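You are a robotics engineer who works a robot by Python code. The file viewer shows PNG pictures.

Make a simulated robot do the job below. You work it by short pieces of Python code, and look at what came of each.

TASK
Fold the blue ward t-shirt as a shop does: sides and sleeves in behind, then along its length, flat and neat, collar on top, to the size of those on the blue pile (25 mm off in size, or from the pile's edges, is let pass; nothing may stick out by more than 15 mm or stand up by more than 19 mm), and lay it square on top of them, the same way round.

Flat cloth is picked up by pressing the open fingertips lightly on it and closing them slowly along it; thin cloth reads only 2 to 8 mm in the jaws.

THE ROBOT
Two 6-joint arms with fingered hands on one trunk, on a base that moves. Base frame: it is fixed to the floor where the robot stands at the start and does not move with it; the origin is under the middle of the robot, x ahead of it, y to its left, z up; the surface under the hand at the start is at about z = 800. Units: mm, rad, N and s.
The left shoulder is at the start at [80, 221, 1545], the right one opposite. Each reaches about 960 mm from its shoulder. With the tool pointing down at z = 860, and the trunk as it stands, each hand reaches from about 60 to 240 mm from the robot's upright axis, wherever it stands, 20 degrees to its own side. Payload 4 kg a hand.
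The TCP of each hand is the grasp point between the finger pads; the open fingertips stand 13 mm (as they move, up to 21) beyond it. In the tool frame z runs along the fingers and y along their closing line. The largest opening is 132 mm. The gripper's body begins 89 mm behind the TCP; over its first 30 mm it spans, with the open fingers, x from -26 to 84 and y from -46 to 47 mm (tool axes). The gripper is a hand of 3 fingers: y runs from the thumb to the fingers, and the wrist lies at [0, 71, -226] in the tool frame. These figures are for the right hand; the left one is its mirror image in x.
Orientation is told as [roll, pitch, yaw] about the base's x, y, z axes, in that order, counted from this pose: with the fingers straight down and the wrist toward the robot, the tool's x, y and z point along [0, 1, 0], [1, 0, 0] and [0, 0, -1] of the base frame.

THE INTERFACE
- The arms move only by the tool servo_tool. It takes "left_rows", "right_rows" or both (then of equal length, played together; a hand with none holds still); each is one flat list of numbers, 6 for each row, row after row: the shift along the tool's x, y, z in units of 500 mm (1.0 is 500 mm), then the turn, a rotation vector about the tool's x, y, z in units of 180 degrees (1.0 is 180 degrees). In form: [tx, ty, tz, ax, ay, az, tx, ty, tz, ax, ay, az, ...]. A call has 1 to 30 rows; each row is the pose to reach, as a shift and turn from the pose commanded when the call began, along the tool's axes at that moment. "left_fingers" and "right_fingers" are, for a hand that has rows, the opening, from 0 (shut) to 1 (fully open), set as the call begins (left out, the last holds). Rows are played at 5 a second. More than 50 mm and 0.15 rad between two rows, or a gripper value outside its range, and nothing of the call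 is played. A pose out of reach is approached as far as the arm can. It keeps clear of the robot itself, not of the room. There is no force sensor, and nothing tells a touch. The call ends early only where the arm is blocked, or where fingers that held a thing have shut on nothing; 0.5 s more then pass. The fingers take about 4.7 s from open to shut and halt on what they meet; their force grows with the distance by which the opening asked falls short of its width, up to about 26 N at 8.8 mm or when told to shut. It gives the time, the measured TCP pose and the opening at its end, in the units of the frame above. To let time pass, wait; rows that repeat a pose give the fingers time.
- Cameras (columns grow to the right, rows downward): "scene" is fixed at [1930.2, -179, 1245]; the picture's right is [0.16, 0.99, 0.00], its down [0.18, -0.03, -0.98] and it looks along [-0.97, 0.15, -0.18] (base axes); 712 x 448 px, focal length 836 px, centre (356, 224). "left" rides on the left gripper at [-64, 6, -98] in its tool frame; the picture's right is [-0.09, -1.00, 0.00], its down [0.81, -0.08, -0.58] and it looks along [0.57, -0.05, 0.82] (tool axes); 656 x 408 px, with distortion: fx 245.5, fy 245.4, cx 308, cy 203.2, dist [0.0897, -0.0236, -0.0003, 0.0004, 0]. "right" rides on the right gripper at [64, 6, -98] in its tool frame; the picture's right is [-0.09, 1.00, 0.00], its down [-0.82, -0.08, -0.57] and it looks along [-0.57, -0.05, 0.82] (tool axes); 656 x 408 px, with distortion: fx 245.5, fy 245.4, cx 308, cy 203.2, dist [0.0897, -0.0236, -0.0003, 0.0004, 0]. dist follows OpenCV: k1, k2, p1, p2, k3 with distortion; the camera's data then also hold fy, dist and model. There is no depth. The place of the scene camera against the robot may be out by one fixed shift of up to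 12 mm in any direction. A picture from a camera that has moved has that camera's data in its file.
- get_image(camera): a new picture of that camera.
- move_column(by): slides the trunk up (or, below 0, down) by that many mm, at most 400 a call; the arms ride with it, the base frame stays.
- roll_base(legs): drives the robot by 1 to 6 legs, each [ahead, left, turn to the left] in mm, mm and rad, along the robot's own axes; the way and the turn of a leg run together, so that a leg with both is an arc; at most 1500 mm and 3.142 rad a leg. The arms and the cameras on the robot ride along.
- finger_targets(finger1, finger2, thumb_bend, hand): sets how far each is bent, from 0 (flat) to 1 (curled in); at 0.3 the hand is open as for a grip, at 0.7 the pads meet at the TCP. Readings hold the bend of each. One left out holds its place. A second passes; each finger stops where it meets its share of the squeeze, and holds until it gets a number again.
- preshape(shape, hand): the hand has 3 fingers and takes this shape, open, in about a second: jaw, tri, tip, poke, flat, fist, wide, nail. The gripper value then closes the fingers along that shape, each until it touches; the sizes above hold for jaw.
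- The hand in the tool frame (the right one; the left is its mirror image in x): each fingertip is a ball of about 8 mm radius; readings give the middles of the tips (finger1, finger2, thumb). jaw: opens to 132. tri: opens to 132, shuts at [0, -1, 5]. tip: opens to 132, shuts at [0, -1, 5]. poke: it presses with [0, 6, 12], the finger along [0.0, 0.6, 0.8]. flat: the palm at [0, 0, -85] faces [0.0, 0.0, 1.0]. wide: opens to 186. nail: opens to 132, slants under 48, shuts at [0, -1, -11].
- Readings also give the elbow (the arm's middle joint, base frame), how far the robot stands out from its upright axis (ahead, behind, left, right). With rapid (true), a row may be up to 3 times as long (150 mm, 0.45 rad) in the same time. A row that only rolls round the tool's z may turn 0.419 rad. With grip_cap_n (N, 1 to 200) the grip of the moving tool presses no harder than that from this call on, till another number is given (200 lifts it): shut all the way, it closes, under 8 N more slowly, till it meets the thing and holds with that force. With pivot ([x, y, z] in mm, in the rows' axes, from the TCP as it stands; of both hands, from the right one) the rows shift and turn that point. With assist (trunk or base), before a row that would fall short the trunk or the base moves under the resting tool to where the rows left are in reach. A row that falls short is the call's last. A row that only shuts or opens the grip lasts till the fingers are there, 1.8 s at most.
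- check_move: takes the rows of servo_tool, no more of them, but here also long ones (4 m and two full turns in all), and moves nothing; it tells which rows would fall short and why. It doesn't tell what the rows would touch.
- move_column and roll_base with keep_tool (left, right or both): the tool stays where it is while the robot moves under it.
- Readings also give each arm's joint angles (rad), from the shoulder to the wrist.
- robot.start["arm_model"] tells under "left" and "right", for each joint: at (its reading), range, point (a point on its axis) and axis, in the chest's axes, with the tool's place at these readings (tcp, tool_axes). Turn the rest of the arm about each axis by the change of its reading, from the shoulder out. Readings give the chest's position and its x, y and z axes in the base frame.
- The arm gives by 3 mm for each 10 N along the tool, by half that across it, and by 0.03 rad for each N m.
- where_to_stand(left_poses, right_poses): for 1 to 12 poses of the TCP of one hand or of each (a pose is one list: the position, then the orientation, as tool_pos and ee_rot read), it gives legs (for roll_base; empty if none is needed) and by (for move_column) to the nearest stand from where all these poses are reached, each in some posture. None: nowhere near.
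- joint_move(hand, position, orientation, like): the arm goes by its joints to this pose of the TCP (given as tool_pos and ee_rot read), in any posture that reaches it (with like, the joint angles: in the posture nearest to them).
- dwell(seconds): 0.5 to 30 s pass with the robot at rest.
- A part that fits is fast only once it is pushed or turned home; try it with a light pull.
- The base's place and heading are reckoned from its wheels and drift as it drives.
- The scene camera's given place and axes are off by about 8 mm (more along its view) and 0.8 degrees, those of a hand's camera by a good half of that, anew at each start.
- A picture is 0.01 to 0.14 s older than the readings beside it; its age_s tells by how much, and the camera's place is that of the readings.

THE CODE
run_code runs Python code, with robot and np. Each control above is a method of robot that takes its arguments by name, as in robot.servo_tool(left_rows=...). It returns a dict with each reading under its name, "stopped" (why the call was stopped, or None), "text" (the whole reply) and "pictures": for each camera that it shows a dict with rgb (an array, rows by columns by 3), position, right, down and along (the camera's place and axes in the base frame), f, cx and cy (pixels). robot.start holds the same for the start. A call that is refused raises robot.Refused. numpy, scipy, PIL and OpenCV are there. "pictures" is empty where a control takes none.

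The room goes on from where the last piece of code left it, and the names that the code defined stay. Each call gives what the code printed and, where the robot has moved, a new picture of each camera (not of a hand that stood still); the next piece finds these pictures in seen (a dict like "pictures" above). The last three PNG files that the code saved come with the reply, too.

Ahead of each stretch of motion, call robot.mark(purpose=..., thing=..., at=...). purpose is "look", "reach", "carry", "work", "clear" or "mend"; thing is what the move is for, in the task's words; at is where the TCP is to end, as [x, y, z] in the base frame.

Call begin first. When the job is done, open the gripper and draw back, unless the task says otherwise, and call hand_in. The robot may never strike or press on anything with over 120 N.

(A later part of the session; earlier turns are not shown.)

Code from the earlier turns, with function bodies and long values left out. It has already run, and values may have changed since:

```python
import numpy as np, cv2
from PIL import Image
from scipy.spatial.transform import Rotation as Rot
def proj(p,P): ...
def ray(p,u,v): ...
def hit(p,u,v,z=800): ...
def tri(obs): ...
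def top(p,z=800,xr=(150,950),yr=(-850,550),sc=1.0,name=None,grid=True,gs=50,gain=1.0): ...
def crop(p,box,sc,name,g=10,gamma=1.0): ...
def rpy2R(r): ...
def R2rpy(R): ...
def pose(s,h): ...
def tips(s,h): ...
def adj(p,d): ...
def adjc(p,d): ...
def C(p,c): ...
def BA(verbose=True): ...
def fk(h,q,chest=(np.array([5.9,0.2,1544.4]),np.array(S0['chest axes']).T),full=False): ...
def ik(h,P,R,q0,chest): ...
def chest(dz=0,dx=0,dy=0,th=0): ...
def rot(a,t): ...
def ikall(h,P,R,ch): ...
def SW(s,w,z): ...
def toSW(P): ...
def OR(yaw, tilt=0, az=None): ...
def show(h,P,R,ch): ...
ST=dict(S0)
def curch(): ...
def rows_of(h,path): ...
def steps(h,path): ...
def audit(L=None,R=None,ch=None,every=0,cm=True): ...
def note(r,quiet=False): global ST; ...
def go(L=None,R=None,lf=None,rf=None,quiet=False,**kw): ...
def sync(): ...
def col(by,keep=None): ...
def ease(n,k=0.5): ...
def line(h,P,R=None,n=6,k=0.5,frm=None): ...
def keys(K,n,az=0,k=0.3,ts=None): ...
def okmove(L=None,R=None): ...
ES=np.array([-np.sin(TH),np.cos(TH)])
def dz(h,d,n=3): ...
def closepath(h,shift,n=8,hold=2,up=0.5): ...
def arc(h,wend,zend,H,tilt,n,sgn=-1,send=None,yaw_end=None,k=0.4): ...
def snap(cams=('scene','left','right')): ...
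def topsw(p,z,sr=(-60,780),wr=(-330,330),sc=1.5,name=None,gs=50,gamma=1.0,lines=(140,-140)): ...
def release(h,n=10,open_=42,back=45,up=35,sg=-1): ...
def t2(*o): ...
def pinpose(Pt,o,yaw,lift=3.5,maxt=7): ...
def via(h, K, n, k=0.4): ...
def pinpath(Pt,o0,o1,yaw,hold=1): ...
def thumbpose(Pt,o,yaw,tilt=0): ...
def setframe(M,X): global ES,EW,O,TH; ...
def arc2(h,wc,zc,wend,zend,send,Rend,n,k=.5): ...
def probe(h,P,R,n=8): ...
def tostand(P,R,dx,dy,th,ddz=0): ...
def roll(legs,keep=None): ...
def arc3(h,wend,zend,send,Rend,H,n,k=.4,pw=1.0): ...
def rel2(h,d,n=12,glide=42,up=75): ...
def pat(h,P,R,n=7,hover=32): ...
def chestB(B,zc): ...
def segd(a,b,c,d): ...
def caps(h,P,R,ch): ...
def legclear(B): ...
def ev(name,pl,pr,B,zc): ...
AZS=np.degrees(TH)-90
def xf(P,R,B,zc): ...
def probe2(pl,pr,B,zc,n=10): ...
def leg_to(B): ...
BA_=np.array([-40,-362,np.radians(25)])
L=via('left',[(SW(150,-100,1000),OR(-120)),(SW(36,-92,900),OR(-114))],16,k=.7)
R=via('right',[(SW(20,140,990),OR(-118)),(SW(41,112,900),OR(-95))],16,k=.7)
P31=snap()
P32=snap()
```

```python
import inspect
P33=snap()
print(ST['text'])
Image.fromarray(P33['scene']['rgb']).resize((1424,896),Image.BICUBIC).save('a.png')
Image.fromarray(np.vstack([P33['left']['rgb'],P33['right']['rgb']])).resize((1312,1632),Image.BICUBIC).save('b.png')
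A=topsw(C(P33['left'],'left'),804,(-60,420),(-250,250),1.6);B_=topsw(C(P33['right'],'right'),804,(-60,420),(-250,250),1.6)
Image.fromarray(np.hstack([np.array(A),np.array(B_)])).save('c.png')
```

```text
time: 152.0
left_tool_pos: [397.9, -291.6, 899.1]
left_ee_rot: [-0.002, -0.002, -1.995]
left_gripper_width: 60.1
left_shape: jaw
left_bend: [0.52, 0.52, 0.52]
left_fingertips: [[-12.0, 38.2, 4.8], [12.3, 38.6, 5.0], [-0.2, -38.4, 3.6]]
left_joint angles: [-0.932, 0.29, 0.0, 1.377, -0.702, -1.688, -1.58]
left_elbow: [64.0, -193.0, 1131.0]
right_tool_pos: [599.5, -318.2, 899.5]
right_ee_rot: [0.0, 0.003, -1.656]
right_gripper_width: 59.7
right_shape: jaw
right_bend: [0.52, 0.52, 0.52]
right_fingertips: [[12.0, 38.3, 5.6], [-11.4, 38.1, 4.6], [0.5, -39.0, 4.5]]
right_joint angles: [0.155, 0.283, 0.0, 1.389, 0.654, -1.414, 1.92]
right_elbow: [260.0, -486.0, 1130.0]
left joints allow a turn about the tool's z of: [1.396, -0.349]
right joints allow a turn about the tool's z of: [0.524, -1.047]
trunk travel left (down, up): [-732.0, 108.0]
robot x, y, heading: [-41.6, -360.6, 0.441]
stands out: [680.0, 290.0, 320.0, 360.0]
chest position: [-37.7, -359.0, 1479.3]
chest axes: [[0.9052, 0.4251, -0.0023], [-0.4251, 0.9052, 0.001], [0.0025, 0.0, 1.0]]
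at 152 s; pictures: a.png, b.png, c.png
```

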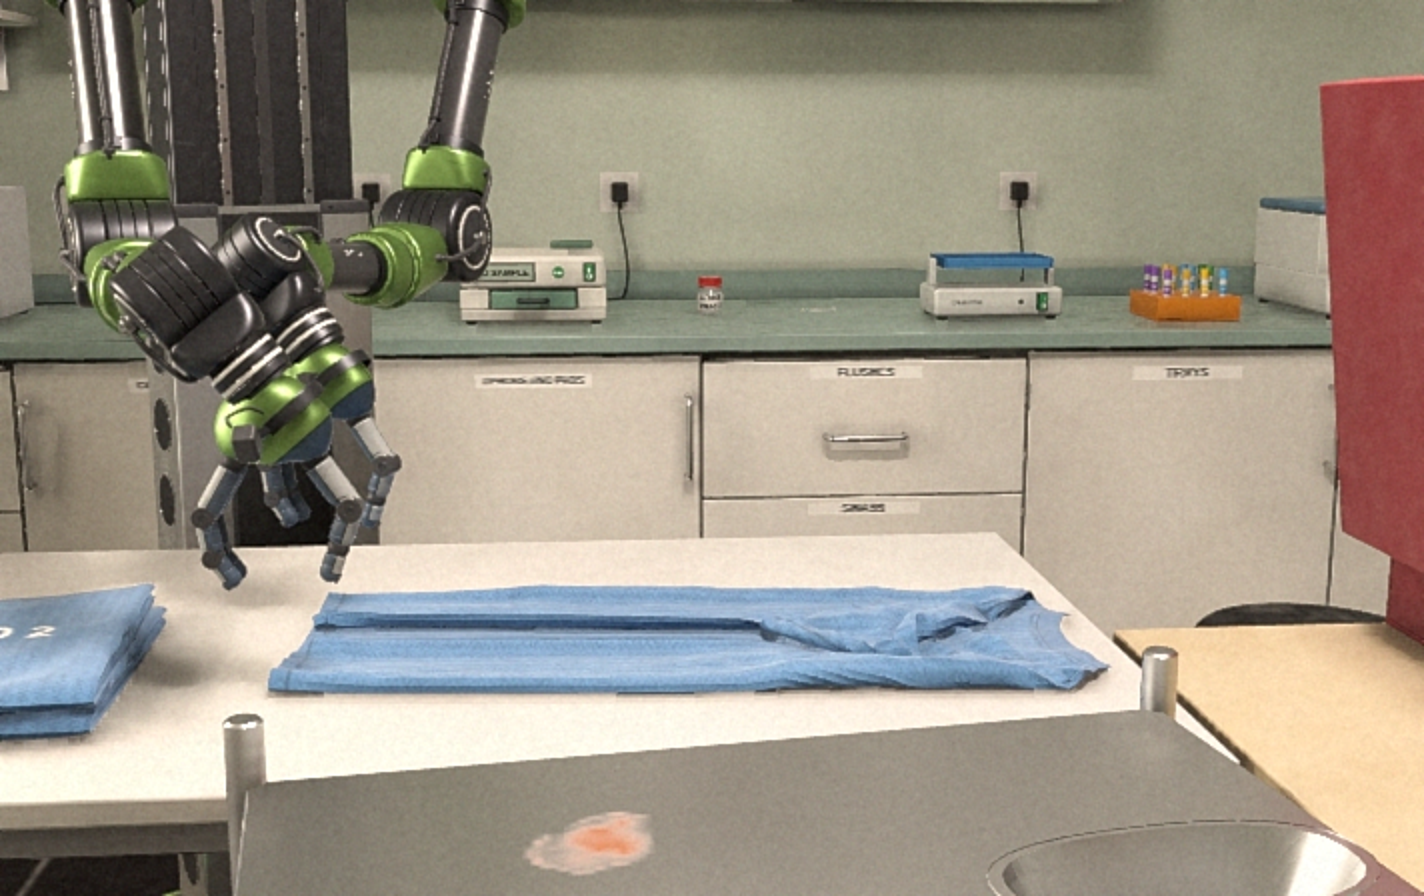

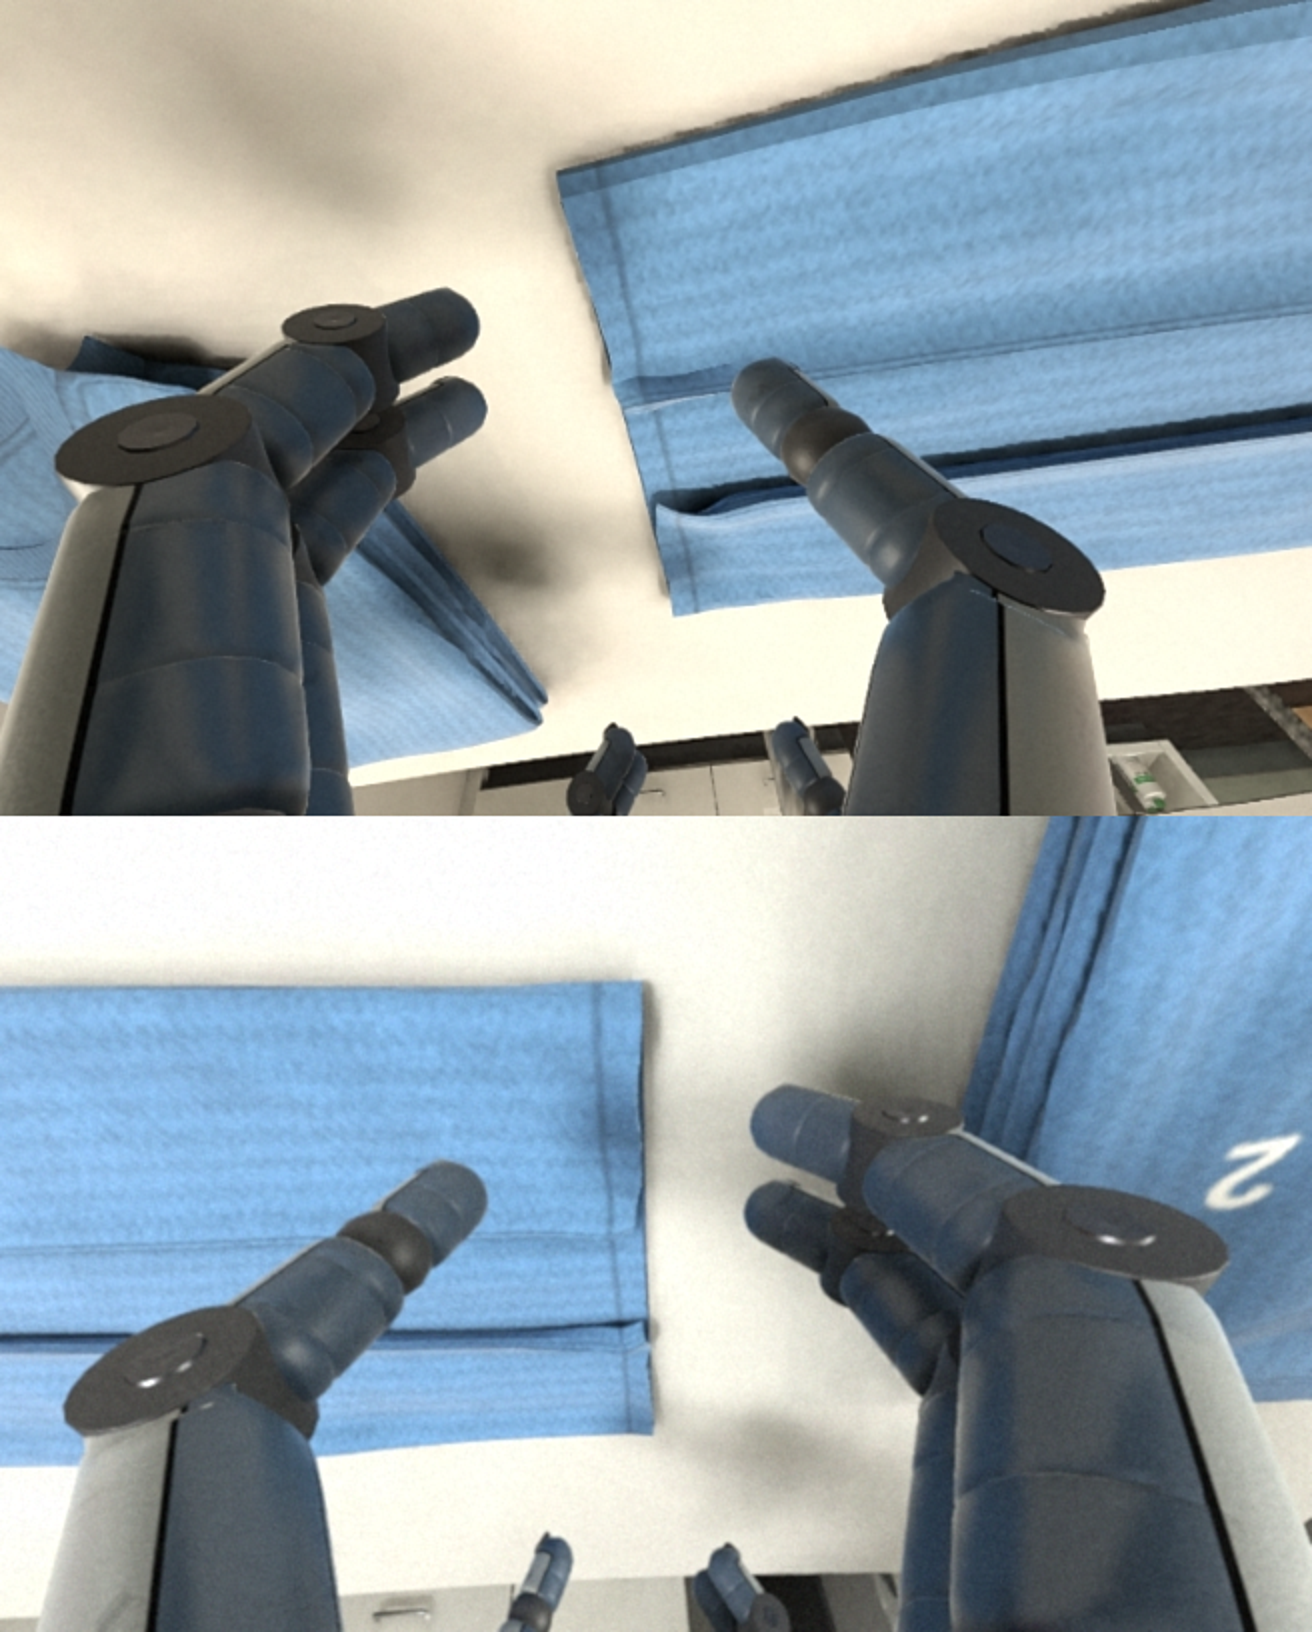

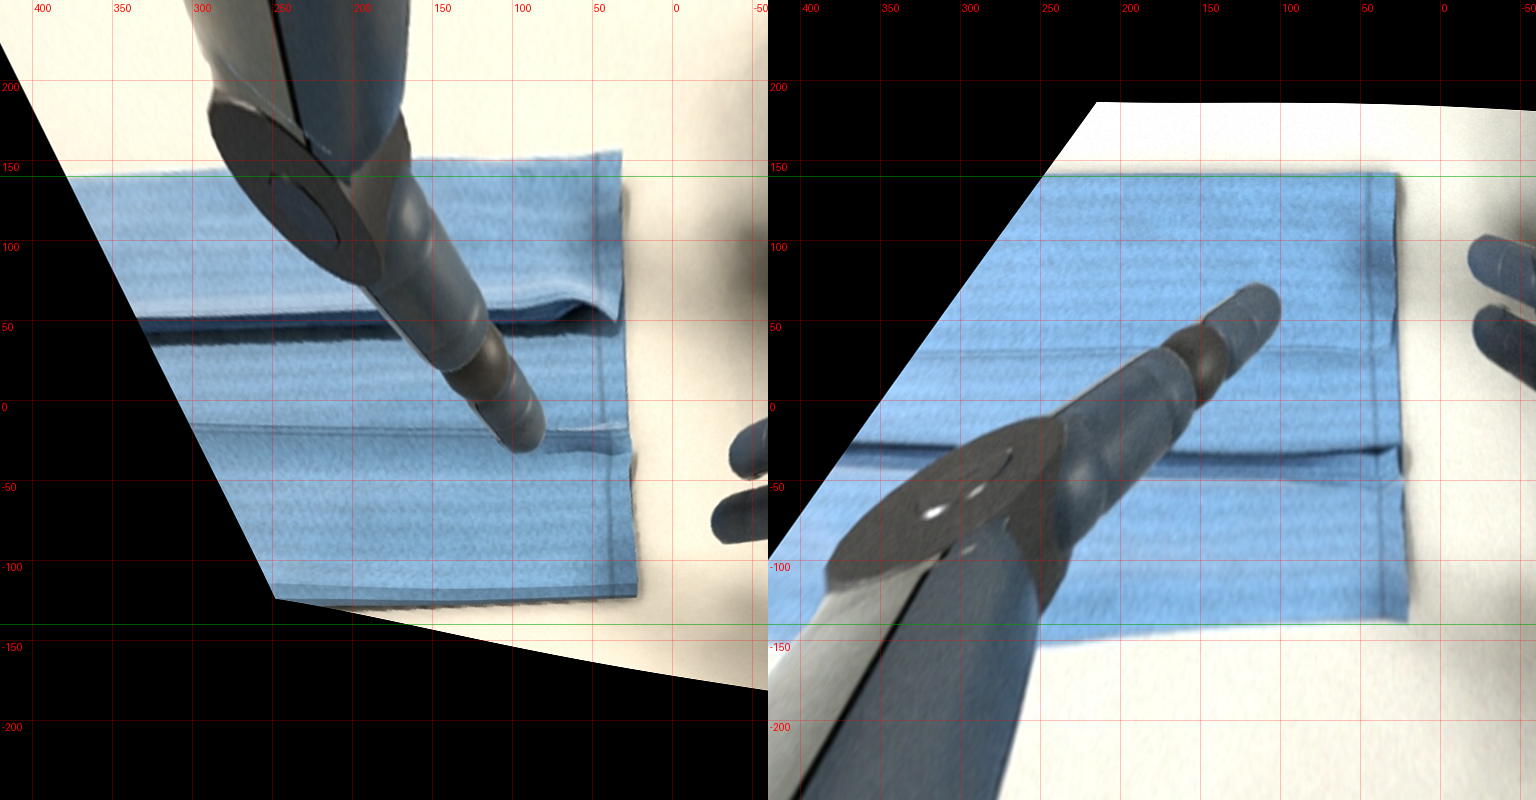

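```python
B0=np.array(ST['robot x, y, heading'])
print(toSW(B0[:2]) if True else '')
def poses(s,z,tl,yl=-118,yr=-97,wl=-92,wr=112): return (SW(s,wl,z),OR(yl,tl,AZS)),(SW(s,wr,z),OR(yr,tl,AZS))
for zc in(1479,1420,1360):
    ev('pinch',*poses(50,815,0,-114,-95),B0,zc)
    for s,z,tl in[(175,975,10),(200,1010,10),(175,975,20),(175,975,0)]:
        ev(f'{zc} {s} {tl}',*poses(s,z,tl),B0,zc)
for ride in(300,340,385):
  for dth in(0,6):
    B1=np.array([*(B0[:2]+ES*ride),B0[2]+np.radians(dth)])
    print('ride',ride,dth,B1.round(2),legclear(B1))
    for zc in(1340,1280):
        ev(f' {zc} mid',*poses(175+ride,975,10,-118,-97,-94,105),B1,zc)
        ev(f' {zc} end',*poses(640,835,10,-110,-90,-96,99),B1,zc)
        ev(f' {zc} rel',*poses(690,835,0,-110,-90,-96,99),B1,zc)
```

```text
[ -99.569 -514.349]
pinch      mL 0.53 mR 0.82 gap -6 qL [-0.9   0.3   1.11 -0.7  -1.48 -1.44] qR [ 0.13  0.33  1.07  0.69 -1.19  1.77] elL [167. 104.] elR [ 231. -242.] z 1133 1138
1479 175 10 mL 0.34 mR 0.59 gap 44 qL [-0.55  0.22  1.71 -0.47 -1.67 -2.04] qR [-0.13  0.57  1.18  0.4  -1.42  2.27] elL [178. 158.] elR [ 309. -191.] z 1123 1186
1479 200 10 mL 0.28 mR 0.55 gap 51 qL [-0.5   0.26  1.77 -0.46 -1.73 -2.13] qR [-0.16  0.64  1.17  0.39 -1.46  2.32] elL [192. 158.] elR [ 327. -181.] z 1127 1202
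1479 175 20 mL 0.33 mR 0.55 gap 51 qL [-0.46  0.23  1.7  -0.28 -1.67 -2.07] qR [-0.18  0.67  1.02  0.26 -1.46  2.32] elL [186. 166.] elR [ 334. -175.] z 1124 1210
1479 175 0 mL 0.35 mR 0.65 gap 37 qL [-0.64  0.22  1.7  -0.66 -1.66 -2.01] qR [-0.07  0.49  1.29  0.56 -1.36  2.21] elL [171. 150.] elR [ 286. -206.] z 1122 1168
pinch      mL 0.38 mR 0.67 gap -12 qL [-0.9   0.27  1.33 -0.7  -1.62 -1.56] qR [ 0.13  0.3   1.3   0.66 -1.34  1.89] elL [160. 113.] elR [ 220. -241.] z 1070 1073
1420 175 10 mL 0.20 mR 0.44 gap 51 qL [-0.55  0.28  1.82 -0.49 -1.81 -2.12] qR [-0.13  0.6   1.3   0.4  -1.56  2.33] elL [194. 148.] elR [ 317. -190.] z 1071 1134
1420 200 10 mL 0.14 mR 0.41 gap 58 qL [-0.5   0.32  1.87 -0.48 -1.87 -2.2 ] qR [-0.16  0.68  1.28  0.39 -1.6   2.37] elL [212. 147.] elR [ 337. -180.] z 1077 1153
1420 175 20 mL 0.18 mR 0.39 gap 55 qL [-0.46  0.29  1.81 -0.29 -1.83 -2.11] qR [-0.18  0.69  1.16  0.26 -1.61  2.36] elL [203. 157.] elR [ 339. -174.] z 1072 1156
1420 175 0 mL 0.22 mR 0.52 gap 45 qL [-0.64  0.27  1.81 -0.68 -1.79 -2.11] qR [-0.07  0.52  1.41  0.55 -1.49  2.29] elL [185. 140.] elR [ 295. -205.] z 1069 1116
pinch      mL 0.25 mR 0.53 gap -4 qL [-0.9   0.27  1.5  -0.71 -1.76 -1.67] qR [ 0.13  0.3   1.47  0.64 -1.48  2.  ] elL [161. 112.] elR [ 220. -241.] z 1010 1013
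1360 175 10 mL 0.06 mR 0.31 gap 60 qL [-0.55  0.35  1.9  -0.51 -1.95 -2.2 ] qR [-0.13  0.65  1.4   0.4  -1.69  2.39] elL [216. 134.] elR [ 332. -189.] z 1022 1087
1360 200 10 mL -0.00 mR 0.29 gap 66 qL [-0.5   0.41  1.93 -0.51 -2.01 -2.28] qR [-0.16  0.74  1.35  0.39 -1.72  2.43] elL [238. 133.] elR [ 352. -177.] z 1033 1110
1360 175 20 mL 0.03 mR 0.26 gap 62 qL [-0.46  0.36  1.89 -0.31 -1.98 -2.16] qR [-0.18  0.73  1.26  0.27 -1.75  2.39] elL [226. 146.] elR [ 350. -172.] z 1024 1108
1360 175 0 mL 0.10 mR 0.39 gap 56 qL [-0.64  0.34  1.89 -0.71 -1.91 -2.22] qR [-0.07  0.58  1.5   0.55 -1.62  2.36] elL [205. 124.] elR [ 311. -204.] z 1020 1068
ride 300 0 [  3.68 -64.04   0.44] [320. 116.]
 1340 mid  mL 0.01 mR 0.26 gap 61 qL [-0.55  0.38  1.93 -0.52 -2.   -2.23] qR [-0.13  0.66  1.44  0.4  -1.74  2.41] elL [224. 130.] elR [ 334. -186.] z 1007 1069
 1340 end OUT False True
 1340 rel OUT False True
 1280 mid  mL -0.12 mR 0.15 gap 70 qL [-0.55  0.49  1.98 -0.56 -2.13 -2.32] qR [-0.13  0.74  1.49  0.42 -1.86  2.47] elL [253. 112.] elR [ 354. -183.] z 967 1031
 1280 end OUT False True
 1280 rel OUT False True
ride 300 6 [  3.68 -64.04   0.55] [305. 122.]
 1340 mid  mL 0.04 mR 0.22 gap 63 qL [-0.64  0.43  1.85 -0.51 -1.96 -2.22] qR [-0.02  0.6   1.55  0.41 -1.79  2.42] elL [229. 106.] elR [ 319. -217.] z 1016 1054
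 1340 end OUT False True
 1340 rel OUT False True
 1280 mid  mL -0.08 mR 0.10 gap 73 qL [-0.64  0.53  1.89 -0.54 -2.09 -2.3 ] qR [-0.02  0.69  1.6   0.43 -1.91  2.48] elL [254.  87.] elR [ 343. -217.] z 977 1016
 1280 end  mL 0.33 mR 0.61 gap 60 qL [-0.33  0.44  1.58 -0.42 -1.68 -2.25] qR [-0.2   0.96  0.64  0.41 -1.27  2.27] elL [258. 159.] elR [ 397. -155.] z 957 1098
 1280 rel  mL 0.45 mR 0.45 gap 61 qL [-0.31  0.44  1.55 -0.56 -1.56 -2.28] qR [-0.21  1.03  0.48  0.56 -1.07  2.16] elL [260. 162.] elR [ 408. -150.] z 958 1120
ride 340 0 [  9.71 -24.49   0.44] [354.  79.]
 1340 mid  mL 0.01 mR 0.26 gap 61 qL [-0.55  0.38  1.93 -0.52 -2.   -2.23] qR [-0.13  0.66  1.44  0.4  -1.74  2.41] elL [224. 130.] elR [ 334. -186.] z 1007 1069
 1340 end  mL 0.40 mR 0.34 gap 57 qL [-0.29  0.29  1.62 -0.44 -1.61 -2.14] qR [-0.27  1.    0.38  0.46 -1.09  2.14] elL [214. 179.] elR [ 399. -130.] z 993 1173
 1340 rel OUT False True
 1280 mid  mL -0.12 mR 0.15 gap 70 qL [-0.55  0.49  1.98 -0.56 -2.13 -2.32] qR [-0.13  0.74  1.49  0.42 -1.86  2.47] elL [253. 112.] elR [ 354. -183.] z 967 1031
 1280 end  mL 0.25 mR 0.68 gap 55 qL [-0.29  0.34  1.73 -0.45 -1.76 -2.21] qR [-0.27  0.92  0.71  0.42 -1.32  2.25] elL [230. 174.] elR [ 385. -134.] z 941 1086
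 1280 rel  mL 0.37 mR 0.56 gap 56 qL [-0.27  0.34  1.7  -0.59 -1.64 -2.25] qR [-0.28  0.97  0.59  0.56 -1.13  2.16] elL [230. 177.] elR [ 393. -129.] z 940 1102
ride 340 6 [  9.71 -24.49   0.55] [339.  88.]
 1340 mid  mL 0.04 mR 0.22 gap 63 qL [-0.64  0.43  1.85 -0.51 -1.96 -2.22] qR [-0.02  0.6   1.55  0.41 -1.79  2.42] elL [229. 106.] elR [ 319. -217.] z 1016 1054
 1340 end  mL 0.42 mR 0.71 gap 54 qL [-0.4   0.36  1.52 -0.44 -1.58 -2.13] qR [-0.16  0.82  0.74  0.43 -1.25  2.22] elL [229. 156.] elR [ 371. -172.] z 1003 1113
 1340 rel  mL 0.52 mR 0.58 gap 56 qL [-0.38  0.36  1.49 -0.6  -1.48 -2.15] qR [-0.17  0.87  0.62  0.59 -1.07  2.11] elL [231. 158.] elR [ 381. -168.] z 1004 1128
 1280 mid  mL -0.08 mR 0.10 gap 73 qL [-0.64  0.53  1.89 -0.54 -2.09 -2.3 ] qR [-0.02  0.69  1.6   0.43 -1.91  2.48] elL [254.  87.] elR [ 343. -217.] z 977 1016
 1280 end  mL 0.28 mR 0.59 gap 56 qL [-0.4   0.4   1.63 -0.45 -1.73 -2.2 ] qR [-0.16  0.81  0.93  0.41 -1.41  2.29] elL [243. 150.] elR [ 369. -173.] z 951 1051
 1280 rel  mL 0.39 mR 0.77 gap 57 qL [-0.38  0.4   1.61 -0.59 -1.61 -2.23] qR [-0.17  0.84  0.85  0.54 -1.24  2.23] elL [244. 153.] elR [ 375. -169.] z 951 1060
ride 385 0 [16.51 19.99  0.44] [392.  41.]
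 1340 mid  mL 0.01 mR 0.26 gap 61 qL [-0.55  0.38  1.93 -0.52 -2.   -2.23] qR [-0.13  0.66  1.44  0.4  -1.74  2.41] elL [224. 130.] elR [ 334. -186.] z 1007 1069
 1340 end  mL 0.35 mR 0.71 gap 48 qL [-0.39  0.26  1.66 -0.47 -1.66 -2.07] qR [-0.23  0.77  0.82  0.44 -1.3   2.19] elL [200. 170.] elR [ 357. -156.] z 989 1100
 1340 rel  mL 0.44 mR 0.69 gap 50 qL [-0.37  0.26  1.63 -0.62 -1.57 -2.1 ] qR [-0.24  0.81  0.72  0.59 -1.13  2.11] elL [201. 173.] elR [ 365. -151.] z 989 1111
 1280 mid  mL -0.12 mR 0.15 gap 70 qL [-0.55  0.49  1.98 -0.56 -2.13 -2.32] qR [-0.13  0.74  1.49  0.42 -1.86  2.47] elL [253. 112.] elR [ 354. -183.] z 967 1031
 1280 end  mL 0.20 mR 0.55 gap 51 qL [-0.39  0.31  1.77 -0.48 -1.8  -2.14] qR [-0.23  0.77  1.    0.42 -1.46  2.27] elL [216. 164.] elR [ 357. -156.] z 936 1040
 1280 rel  mL 0.31 mR 0.72 gap 51 qL [-0.37  0.31  1.75 -0.63 -1.7  -2.2 ] qR [-0.24  0.8   0.92  0.55 -1.29  2.21] elL [216. 167.] elR [ 362. -152.] z 936 1048
ride 385 6 [16.51 19.99  0.55] [378.  51.]
 1340 mid  mL 0.04 mR 0.22 gap 63 qL [-0.64  0.43  1.85 -0.51 -1.96 -2.22] qR [-0.02  0.6   1.55  0.41 -1.79  2.42] elL [229. 106.] elR [ 319. -217.] z 1016 1054
 1340 end  mL 0.37 mR 0.63 gap 48 qL [-0.49  0.33  1.57 -0.47 -1.63 -2.06] qR [-0.11  0.67  1.    0.43 -1.38  2.22] elL [214. 148.] elR [ 337. -191.] z 998 1072
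 1340 rel  mL 0.46 mR 0.79 gap 49 qL [-0.47  0.33  1.54 -0.62 -1.54 -2.09] qR [-0.13  0.7   0.93  0.57 -1.21  2.15] elL [215. 150.] elR [ 344. -187.] z 998 1080
 1280 mid  mL -0.08 mR 0.10 gap 73 qL [-0.64  0.53  1.89 -0.54 -2.09 -2.3 ] qR [-0.02  0.69  1.6   0.43 -1.91  2.48] elL [254.  87.] elR [ 343. -217.] z 977 1016
 1280 end  mL 0.23 mR 0.48 gap 52 qL [-0.49  0.37  1.68 -0.48 -1.78 -2.13] qR [-0.11  0.69  1.15  0.42 -1.52  2.29] elL [228. 140.] elR [ 342. -190.] z 946 1017
 1280 rel  mL 0.34 mR 0.65 gap 52 qL [-0.47  0.37  1.65 -0.63 -1.67 -2.18] qR [-0.13  0.71  1.09  0.54 -1.36  2.25] elL [229. 143.] elR [ 346. -187.] z 946 1022
at 152 s; pictures: none, as the robot has not moved
```

```python
for ride in(370,380):
    B1=np.array([*(B0[:2]+ES*ride),B0[2]])
    print('ride',ride,B1.round(2),legclear(B1))
    for zc in(1410,1380,1355):
        for yr,tl in((-97,0),(-105,0),(-97,10)):
            ev(f' {zc} {yr} {tl} end',*poses(640,835,tl,-110,yr,-96,99),B1,zc)
        ev(f' {zc} rel',*poses(690,835,0,-110,-100,-96,99),B1,zc)
        ev(f' {zc} rel-t',*poses(690,835,-10,-110,-100,-96,99),B1,zc)
for zc in(1420,1410,1400):
    ev('lift',*poses(170,968,5,-118,-97),B0,zc)
    ev('lift',*poses(170,968,0,-122,-97),B0,zc)
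print(probe2(*poses(690,835,0,-110,-100,-96,99),np.array([*(B0[:2]+ES*375),B0[2]]),1360))
print(probe2(*poses(170,968,5,-118,-97),B0,1410))
```

```text
ride 370 [14.24  5.16  0.44] [379.  53.]
 1410 -97 0 end mL 0.55 mR 0.66 gap 42 qL [-0.44  0.22  1.48 -0.65 -1.46 -1.93] qR [-0.21  0.72  0.69  0.59 -0.97  2.11] elL [184. 170.] elR [ 344. -164.] z 1054 1154
 1410 -105 0 end mL 0.55 mR 0.71 gap 35 qL [-0.44  0.22  1.48 -0.65 -1.46 -1.93] qR [-0.22  0.68  0.75  0.51 -0.92  2.29] elL [184. 170.] elR [ 335. -163.] z 1054 1145
 1410 -97 10 end OUT False True
 1410 rel OUT False True
 1410 rel-t mL 0.64 mR 0.47 gap 44 qL [-0.41  0.23  1.43 -0.82 -1.37 -1.91] qR [-0.23  0.79  0.5   0.83 -0.77  1.95] elL [187. 172.] elR [ 362. -155.] z 1054 1176
 1380 -97 0 end mL 0.48 mR 0.80 gap 40 qL [-0.44  0.23  1.56 -0.65 -1.53 -1.98] qR [-0.21  0.69  0.84  0.55 -1.07  2.19] elL [186. 169.] elR [ 336. -166.] z 1024 1115
 1380 -105 0 end mL 0.48 mR 0.65 gap 34 qL [-0.44  0.23  1.56 -0.65 -1.53 -1.98] qR [-0.22  0.66  0.89  0.48 -1.02  2.35] elL [186. 169.] elR [ 328. -164.] z 1024 1108
 1380 -97 10 end mL 0.46 mR 0.55 gap 47 qL [-0.35  0.25  1.56 -0.46 -1.55 -2.04] qR [-0.25  0.84  0.59  0.41 -1.07  2.26] elL [198. 176.] elR [ 369. -145.] z 1027 1158
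 1380 rel  mL 0.55 mR 0.40 gap 48 qL [-0.33  0.26  1.53 -0.62 -1.46 -2.06] qR [-0.27  0.9   0.43  0.58 -0.85  2.18] elL [200. 178.] elR [ 381. -137.] z 1028 1179
 1380 rel-t mL 0.58 mR 0.68 gap 41 qL [-0.41  0.23  1.52 -0.81 -1.43 -1.98] qR [-0.23  0.73  0.71  0.74 -0.87  2.09] elL [187. 172.] elR [ 347. -159.] z 1024 1128
 1355 -97 0 end mL 0.43 mR 0.77 gap 40 qL [-0.44  0.24  1.62 -0.65 -1.58 -2.02] qR [-0.21  0.67  0.93  0.53 -1.14  2.23] elL [189. 168.] elR [ 333. -167.] z 1000 1087
 1355 -105 0 end mL 0.43 mR 0.61 gap 35 qL [-0.44  0.24  1.62 -0.65 -1.58 -2.02] qR [-0.22  0.65  0.98  0.45 -1.09  2.39] elL [189. 168.] elR [ 326. -165.] z 1000 1081
 1355 -97 10 end mL 0.40 mR 0.69 gap 46 qL [-0.35  0.26  1.61 -0.46 -1.61 -2.08] qR [-0.25  0.81  0.72  0.39 -1.16  2.3 ] elL [201. 174.] elR [ 362. -147.] z 1004 1124
 1355 rel  mL 0.49 mR 0.59 gap 46 qL [-0.33  0.27  1.59 -0.62 -1.51 -2.1 ] qR [-0.27  0.84  0.62  0.52 -0.96  2.26] elL [203. 176.] elR [ 370. -141.] z 1004 1136
 1355 rel-t mL 0.53 mR 0.79 gap 40 qL [-0.41  0.24  1.58 -0.81 -1.48 -2.03] qR [-0.23  0.71  0.83  0.69 -0.94  2.17] elL [190. 171.] elR [ 341. -160.] z 1000 1096
ride 380 [15.75 15.05  0.44] [388.  45.]
 1410 -97 0 end mL 0.54 mR 0.73 gap 40 qL [-0.46  0.22  1.49 -0.66 -1.47 -1.91] qR [-0.2   0.68  0.76  0.59 -1.01  2.12] elL [181. 168.] elR [ 336. -169.] z 1053 1144
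 1410 -105 0 end mL 0.54 mR 0.71 gap 34 qL [-0.46  0.22  1.49 -0.66 -1.47 -1.91] qR [-0.21  0.65  0.82  0.51 -0.95  2.29] elL [181. 168.] elR [ 327. -168.] z 1053 1136
 1410 -97 10 end mL 0.53 mR 0.43 gap 49 qL [-0.38  0.24  1.49 -0.47 -1.48 -1.99] qR [-0.24  0.85  0.46  0.44 -0.98  2.19] elL [192. 175.] elR [ 374. -148.] z 1056 1194
 1410 rel OUT False True
 1410 rel-t mL 0.62 mR 0.57 gap 42 qL [-0.43  0.22  1.44 -0.83 -1.39 -1.9 ] qR [-0.21  0.74  0.6   0.8  -0.81  1.99] elL [184. 170.] elR [ 350. -161.] z 1054 1160
 1380 -97 0 end mL 0.47 mR 0.81 gap 38 qL [-0.46  0.22  1.57 -0.65 -1.54 -1.97] qR [-0.2   0.66  0.89  0.55 -1.1   2.19] elL [183. 167.] elR [ 329. -171.] z 1024 1107
 1380 -105 0 end mL 0.47 mR 0.65 gap 33 qL [-0.46  0.22  1.57 -0.65 -1.54 -1.97] qR [-0.21  0.63  0.94  0.48 -1.04  2.35] elL [183. 167.] elR [ 321. -169.] z 1024 1100
 1380 -97 10 end mL 0.45 mR 0.64 gap 45 qL [-0.38  0.25  1.56 -0.46 -1.56 -2.03] qR [-0.24  0.79  0.68  0.4  -1.11  2.26] elL [195. 174.] elR [ 359. -151.] z 1027 1144
 1380 rel  mL 0.54 mR 0.53 gap 46 qL [-0.35  0.25  1.53 -0.62 -1.47 -2.04] qR [-0.26  0.83  0.56  0.55 -0.91  2.21] elL [197. 176.] elR [ 368. -144.] z 1027 1158
 1380 rel-t mL 0.56 mR 0.74 gap 39 qL [-0.43  0.22  1.52 -0.82 -1.45 -1.96] qR [-0.21  0.69  0.78  0.72 -0.9   2.11] elL [185. 170.] elR [ 338. -164.] z 1024 1118
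 1355 -97 0 end mL 0.41 mR 0.77 gap 38 qL [-0.46  0.23  1.63 -0.65 -1.59 -2.01] qR [-0.2   0.65  0.98  0.53 -1.17  2.23] elL [186. 166.] elR [ 327. -171.] z 1000 1080
 1355 -105 0 end mL 0.41 mR 0.61 gap 33 qL [-0.46  0.23  1.63 -0.65 -1.59 -2.01] qR [-0.21  0.62  1.02  0.46 -1.11  2.39] elL [186. 166.] elR [ 319. -169.] z 1000 1074
 1355 -97 10 end mL 0.39 mR 0.70 gap 45 qL [-0.38  0.26  1.62 -0.46 -1.62 -2.06] qR [-0.24  0.77  0.79  0.39 -1.2   2.3 ] elL [198. 172.] elR [ 354. -152.] z 1003 1113
 1355 rel  mL 0.48 mR 0.67 gap 44 qL [-0.35  0.26  1.59 -0.62 -1.53 -2.08] qR [-0.26  0.8   0.71  0.51 -1.    2.27] elL [200. 175.] elR [ 361. -146.] z 1003 1122
 1355 rel-t mL 0.51 mR 0.82 gap 38 qL [-0.43  0.23  1.59 -0.81 -1.5  -2.02] qR [-0.21  0.68  0.89  0.68 -0.97  2.18] elL [187. 169.] elR [ 333. -165.] z 1000 1088
lift       mL 0.22 mR 0.49 gap 47 qL [-0.61  0.27  1.81 -0.58 -1.79 -2.1 ] qR [-0.09  0.55  1.37  0.47 -1.52  2.3 ] elL [186. 144.] elR [ 302. -200.] z 1069 1121
lift       mL 0.27 mR 0.52 gap 48 qL [-0.65  0.25  1.81 -0.66 -1.74 -2.15] qR [-0.06  0.51  1.41  0.55 -1.48  2.28] elL [179. 143.] elR [ 291. -207.] z 1067 1113
lift       mL 0.20 mR 0.46 gap 48 qL [-0.61  0.28  1.82 -0.59 -1.81 -2.11] qR [-0.09  0.56  1.38  0.47 -1.54  2.31] elL [189. 142.] elR [ 304. -200.] z 1060 1113
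lift       mL 0.25 mR 0.50 gap 49 qL [-0.65  0.26  1.83 -0.66 -1.76 -2.16] qR [-0.06  0.52  1.43  0.55 -1.51  2.29] elL [182. 140.] elR [ 293. -207.] z 1058 1104
lift       mL 0.17 mR 0.44 gap 50 qL [-0.61  0.29  1.84 -0.59 -1.83 -2.13] qR [-0.09  0.56  1.4   0.47 -1.57  2.32] elL [193. 140.] elR [ 307. -200.] z 1052 1105
lift       mL 0.22 mR 0.48 gap 51 qL [-0.65  0.27  1.84 -0.66 -1.78 -2.18] qR [-0.06  0.53  1.45  0.55 -1.53  2.3 ] elL [185. 138.] elR [ 296. -207.] z 1050 1096
every row is in reach
every row is in reach
at 152 s; pictures: scene
```

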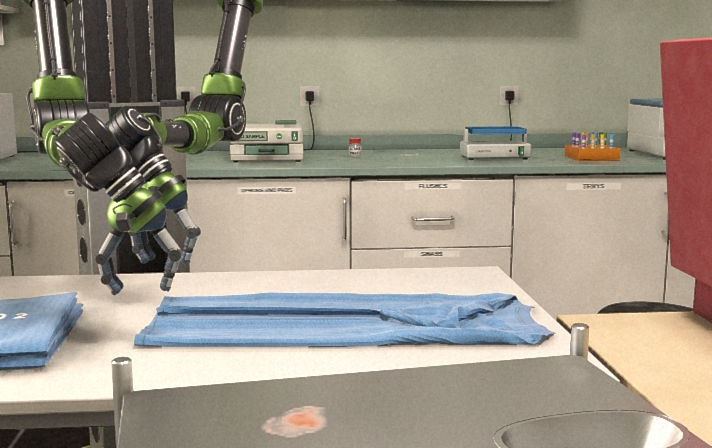

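```python
robot.mark(purpose='reach',thing='hem of the blue t-shirt',at=SW(45,112,815).tolist())
col(-62)
gl=thumbpose(SW(23+41,-86,811.2),32,-114,-0.7); gr=thumbpose(SW(28+42,109,811.0),32,-96,-1.2)
print(toSW(gl[0][:2]),toSW(gr[0][:2]),gl[0],gr[0])
L=line('left',*gl,n=6,k=.8);R=line('right',*gr,n=6,k=.8)
if okmove(L,R):
    go(L,R,lf=32,rf=32)
P34=snap()
Image.fromarray(np.vstack([P34['left']['rgb'],P34['right']['rgb']])).resize((1312,1632),Image.BICUBIC).save('b.png')
for h in('left','right'): print(h,[ (toSW(t[:2]).round(1),round(t[2]-8,1)) for t in tips(ST,h)])
```

```text
t 153.4 stopped None chest [-38.0, -359.0, 1417.4] base [-41.6, -360.6, 0.441]
  left [ 397.5 -292.   837.3] err [0. 0. 0.] [0. 0. 0.] w 60.1 tips [[38.2, 4.8], [38.6, 5.0], [-38.4, 3.6]] low [824.6 824.4 825.6]
  right [ 598.9 -317.7  838.8] err [0. 0. 0.] [0. 0. 0.] w 59.7 tips [[38.3, 5.6], [38.1, 4.6], [-39.0, 4.5]] low [825.1 826.1 826.4]
[ 39.841 -92.618] [ 44.945 110.173] [ 396.34  -286.436  815.094] [ 597.579 -311.997  814.676]
t 155.2 stopped None chest [-38.7, -359.3, 1417.5] base [-41.6, -360.6, 0.439]
  left [ 396.2 -286.5  815.8] err [-0.1 -0.1  0.7] [0.006 0.002 0.002] w 32.8 tips [[24.2, 5.6], [22.7, 4.7], [-24.5, 3.5]] low [801.8 802.7 804.7]
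  right [ 597.7 -312.   815.5] err [ 0.1 -0.   0.8] [0.002 0.002 0.002] w 32.1 tips [[23.9, 5.2], [23.4, 4.2], [-24.2, 4.5]] low [801.7 802.8 803.6]
left [(array([  19.6, -110.6]), np.float64(801.8)), (array([ 14.7, -86.7]), np.float64(802.7)), (array([ 63.5, -86.3]), np.float64(804.7))]
right [(array([ 21.8, 123.5]), np.float64(801.7)), (array([21.1, 99.8]), np.float64(802.8)), (array([ 69.2, 109.1]), np.float64(803.6))]
at 155 s; pictures: scene, right, left, b.png
```

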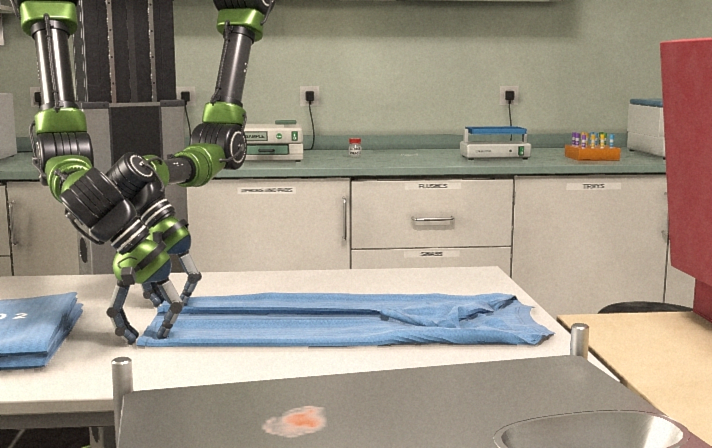

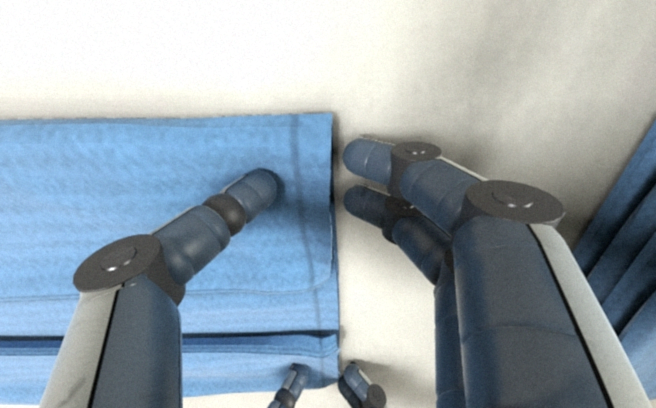

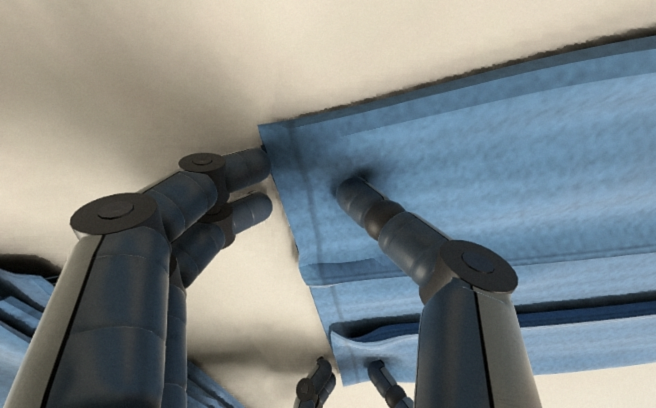

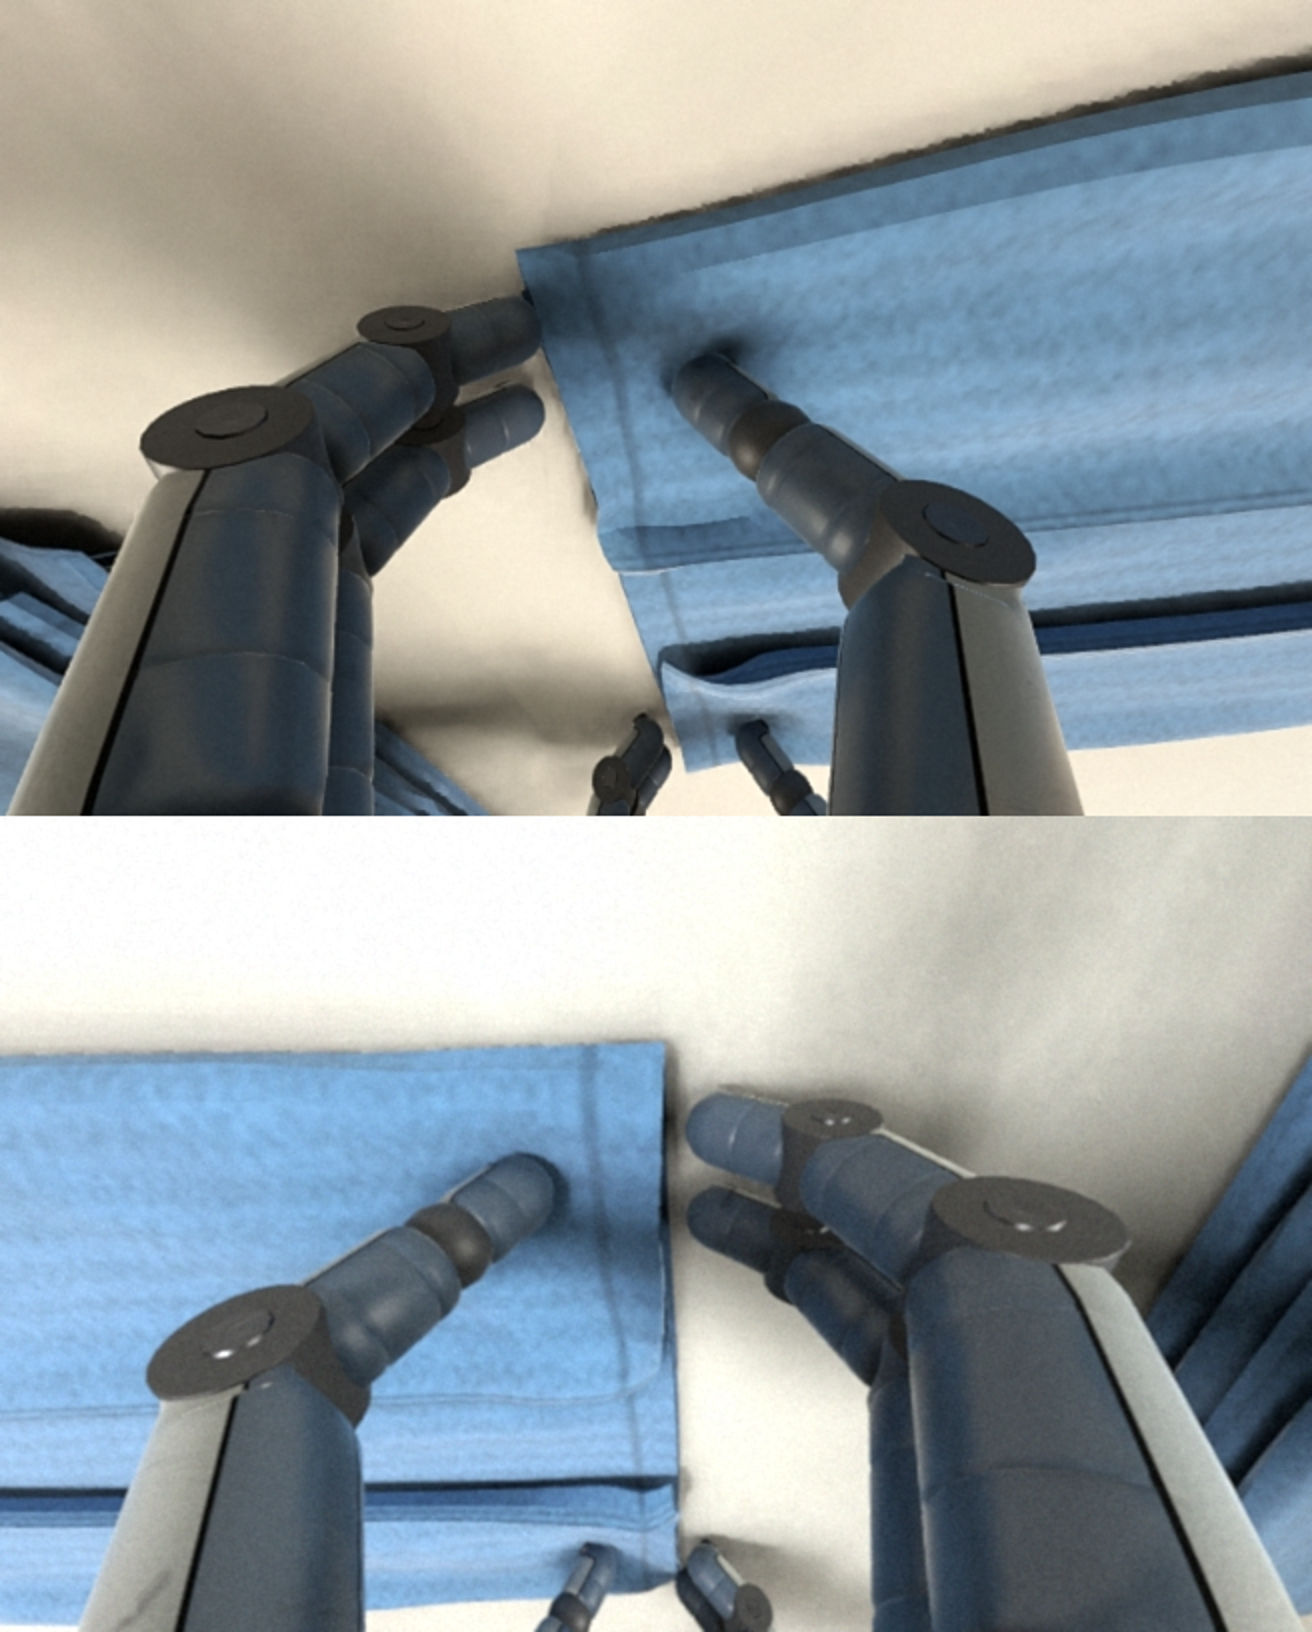

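```python
robot.mark(purpose='work',thing='pinch the hem of the blue t-shirt',at=SW(61,109,815).tolist())
L=[(p+[0,0,-1.1],Q) for p,Q in closepath('left',-16,n=6,hold=2,up=0.3)]
R=[(p+[0,0,-0.5],Q) for p,Q in closepath('right',-16,n=6,hold=2,up=0.3)]
go(L,R,lf=0,rf=0)
P35=snap()
Image.fromarray(np.vstack([P35['left']['rgb'],P35['right']['rgb']])).resize((1312,1632),Image.BICUBIC).save('b.png')
crop(P35['scene'],(100,260,260,370),7,'a.png',g=0)
for h in('left','right'): print(h,[ (toSW(t[:2]).round(1),round(t[2]-8,1)) for t in tips(ST,h)])
```

```text
t 157.5 stopped None chest [-38.6, -358.9, 1417.3] base [-41.6, -360.5, 0.441]
  left [ 403.5 -270.8  815.8] err [0.7 1.  1.5] [ 0.005 -0.     0.002] w 0.0 tips [[6.6, 5.5], [4.7, 5.9], [-9.7, 2.8]] low [802.2 801.8 805.2]
  right [ 600.2 -295.5  815.7] err [0.9 0.6 1.2] [0.    0.002 0.002] w 0.0 tips [[9.2, 5.5], [6.3, 5.7], [-6.2, 2.3]] low [802.  801.9 805.5]
left [(array([  53.3, -101.2]), np.float64(802.2)), (array([ 48.7, -77.3]), np.float64(801.8)), (array([ 65.8, -85.4]), np.float64(805.2))]
right [(array([ 53.2, 122.6]), np.float64(802.0)), (array([54.9, 98.5]), np.float64(801.9)), (array([ 67.9, 110.3]), np.float64(805.5))]
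at 158 s; pictures: scene, right, left, b.png, a.png
```

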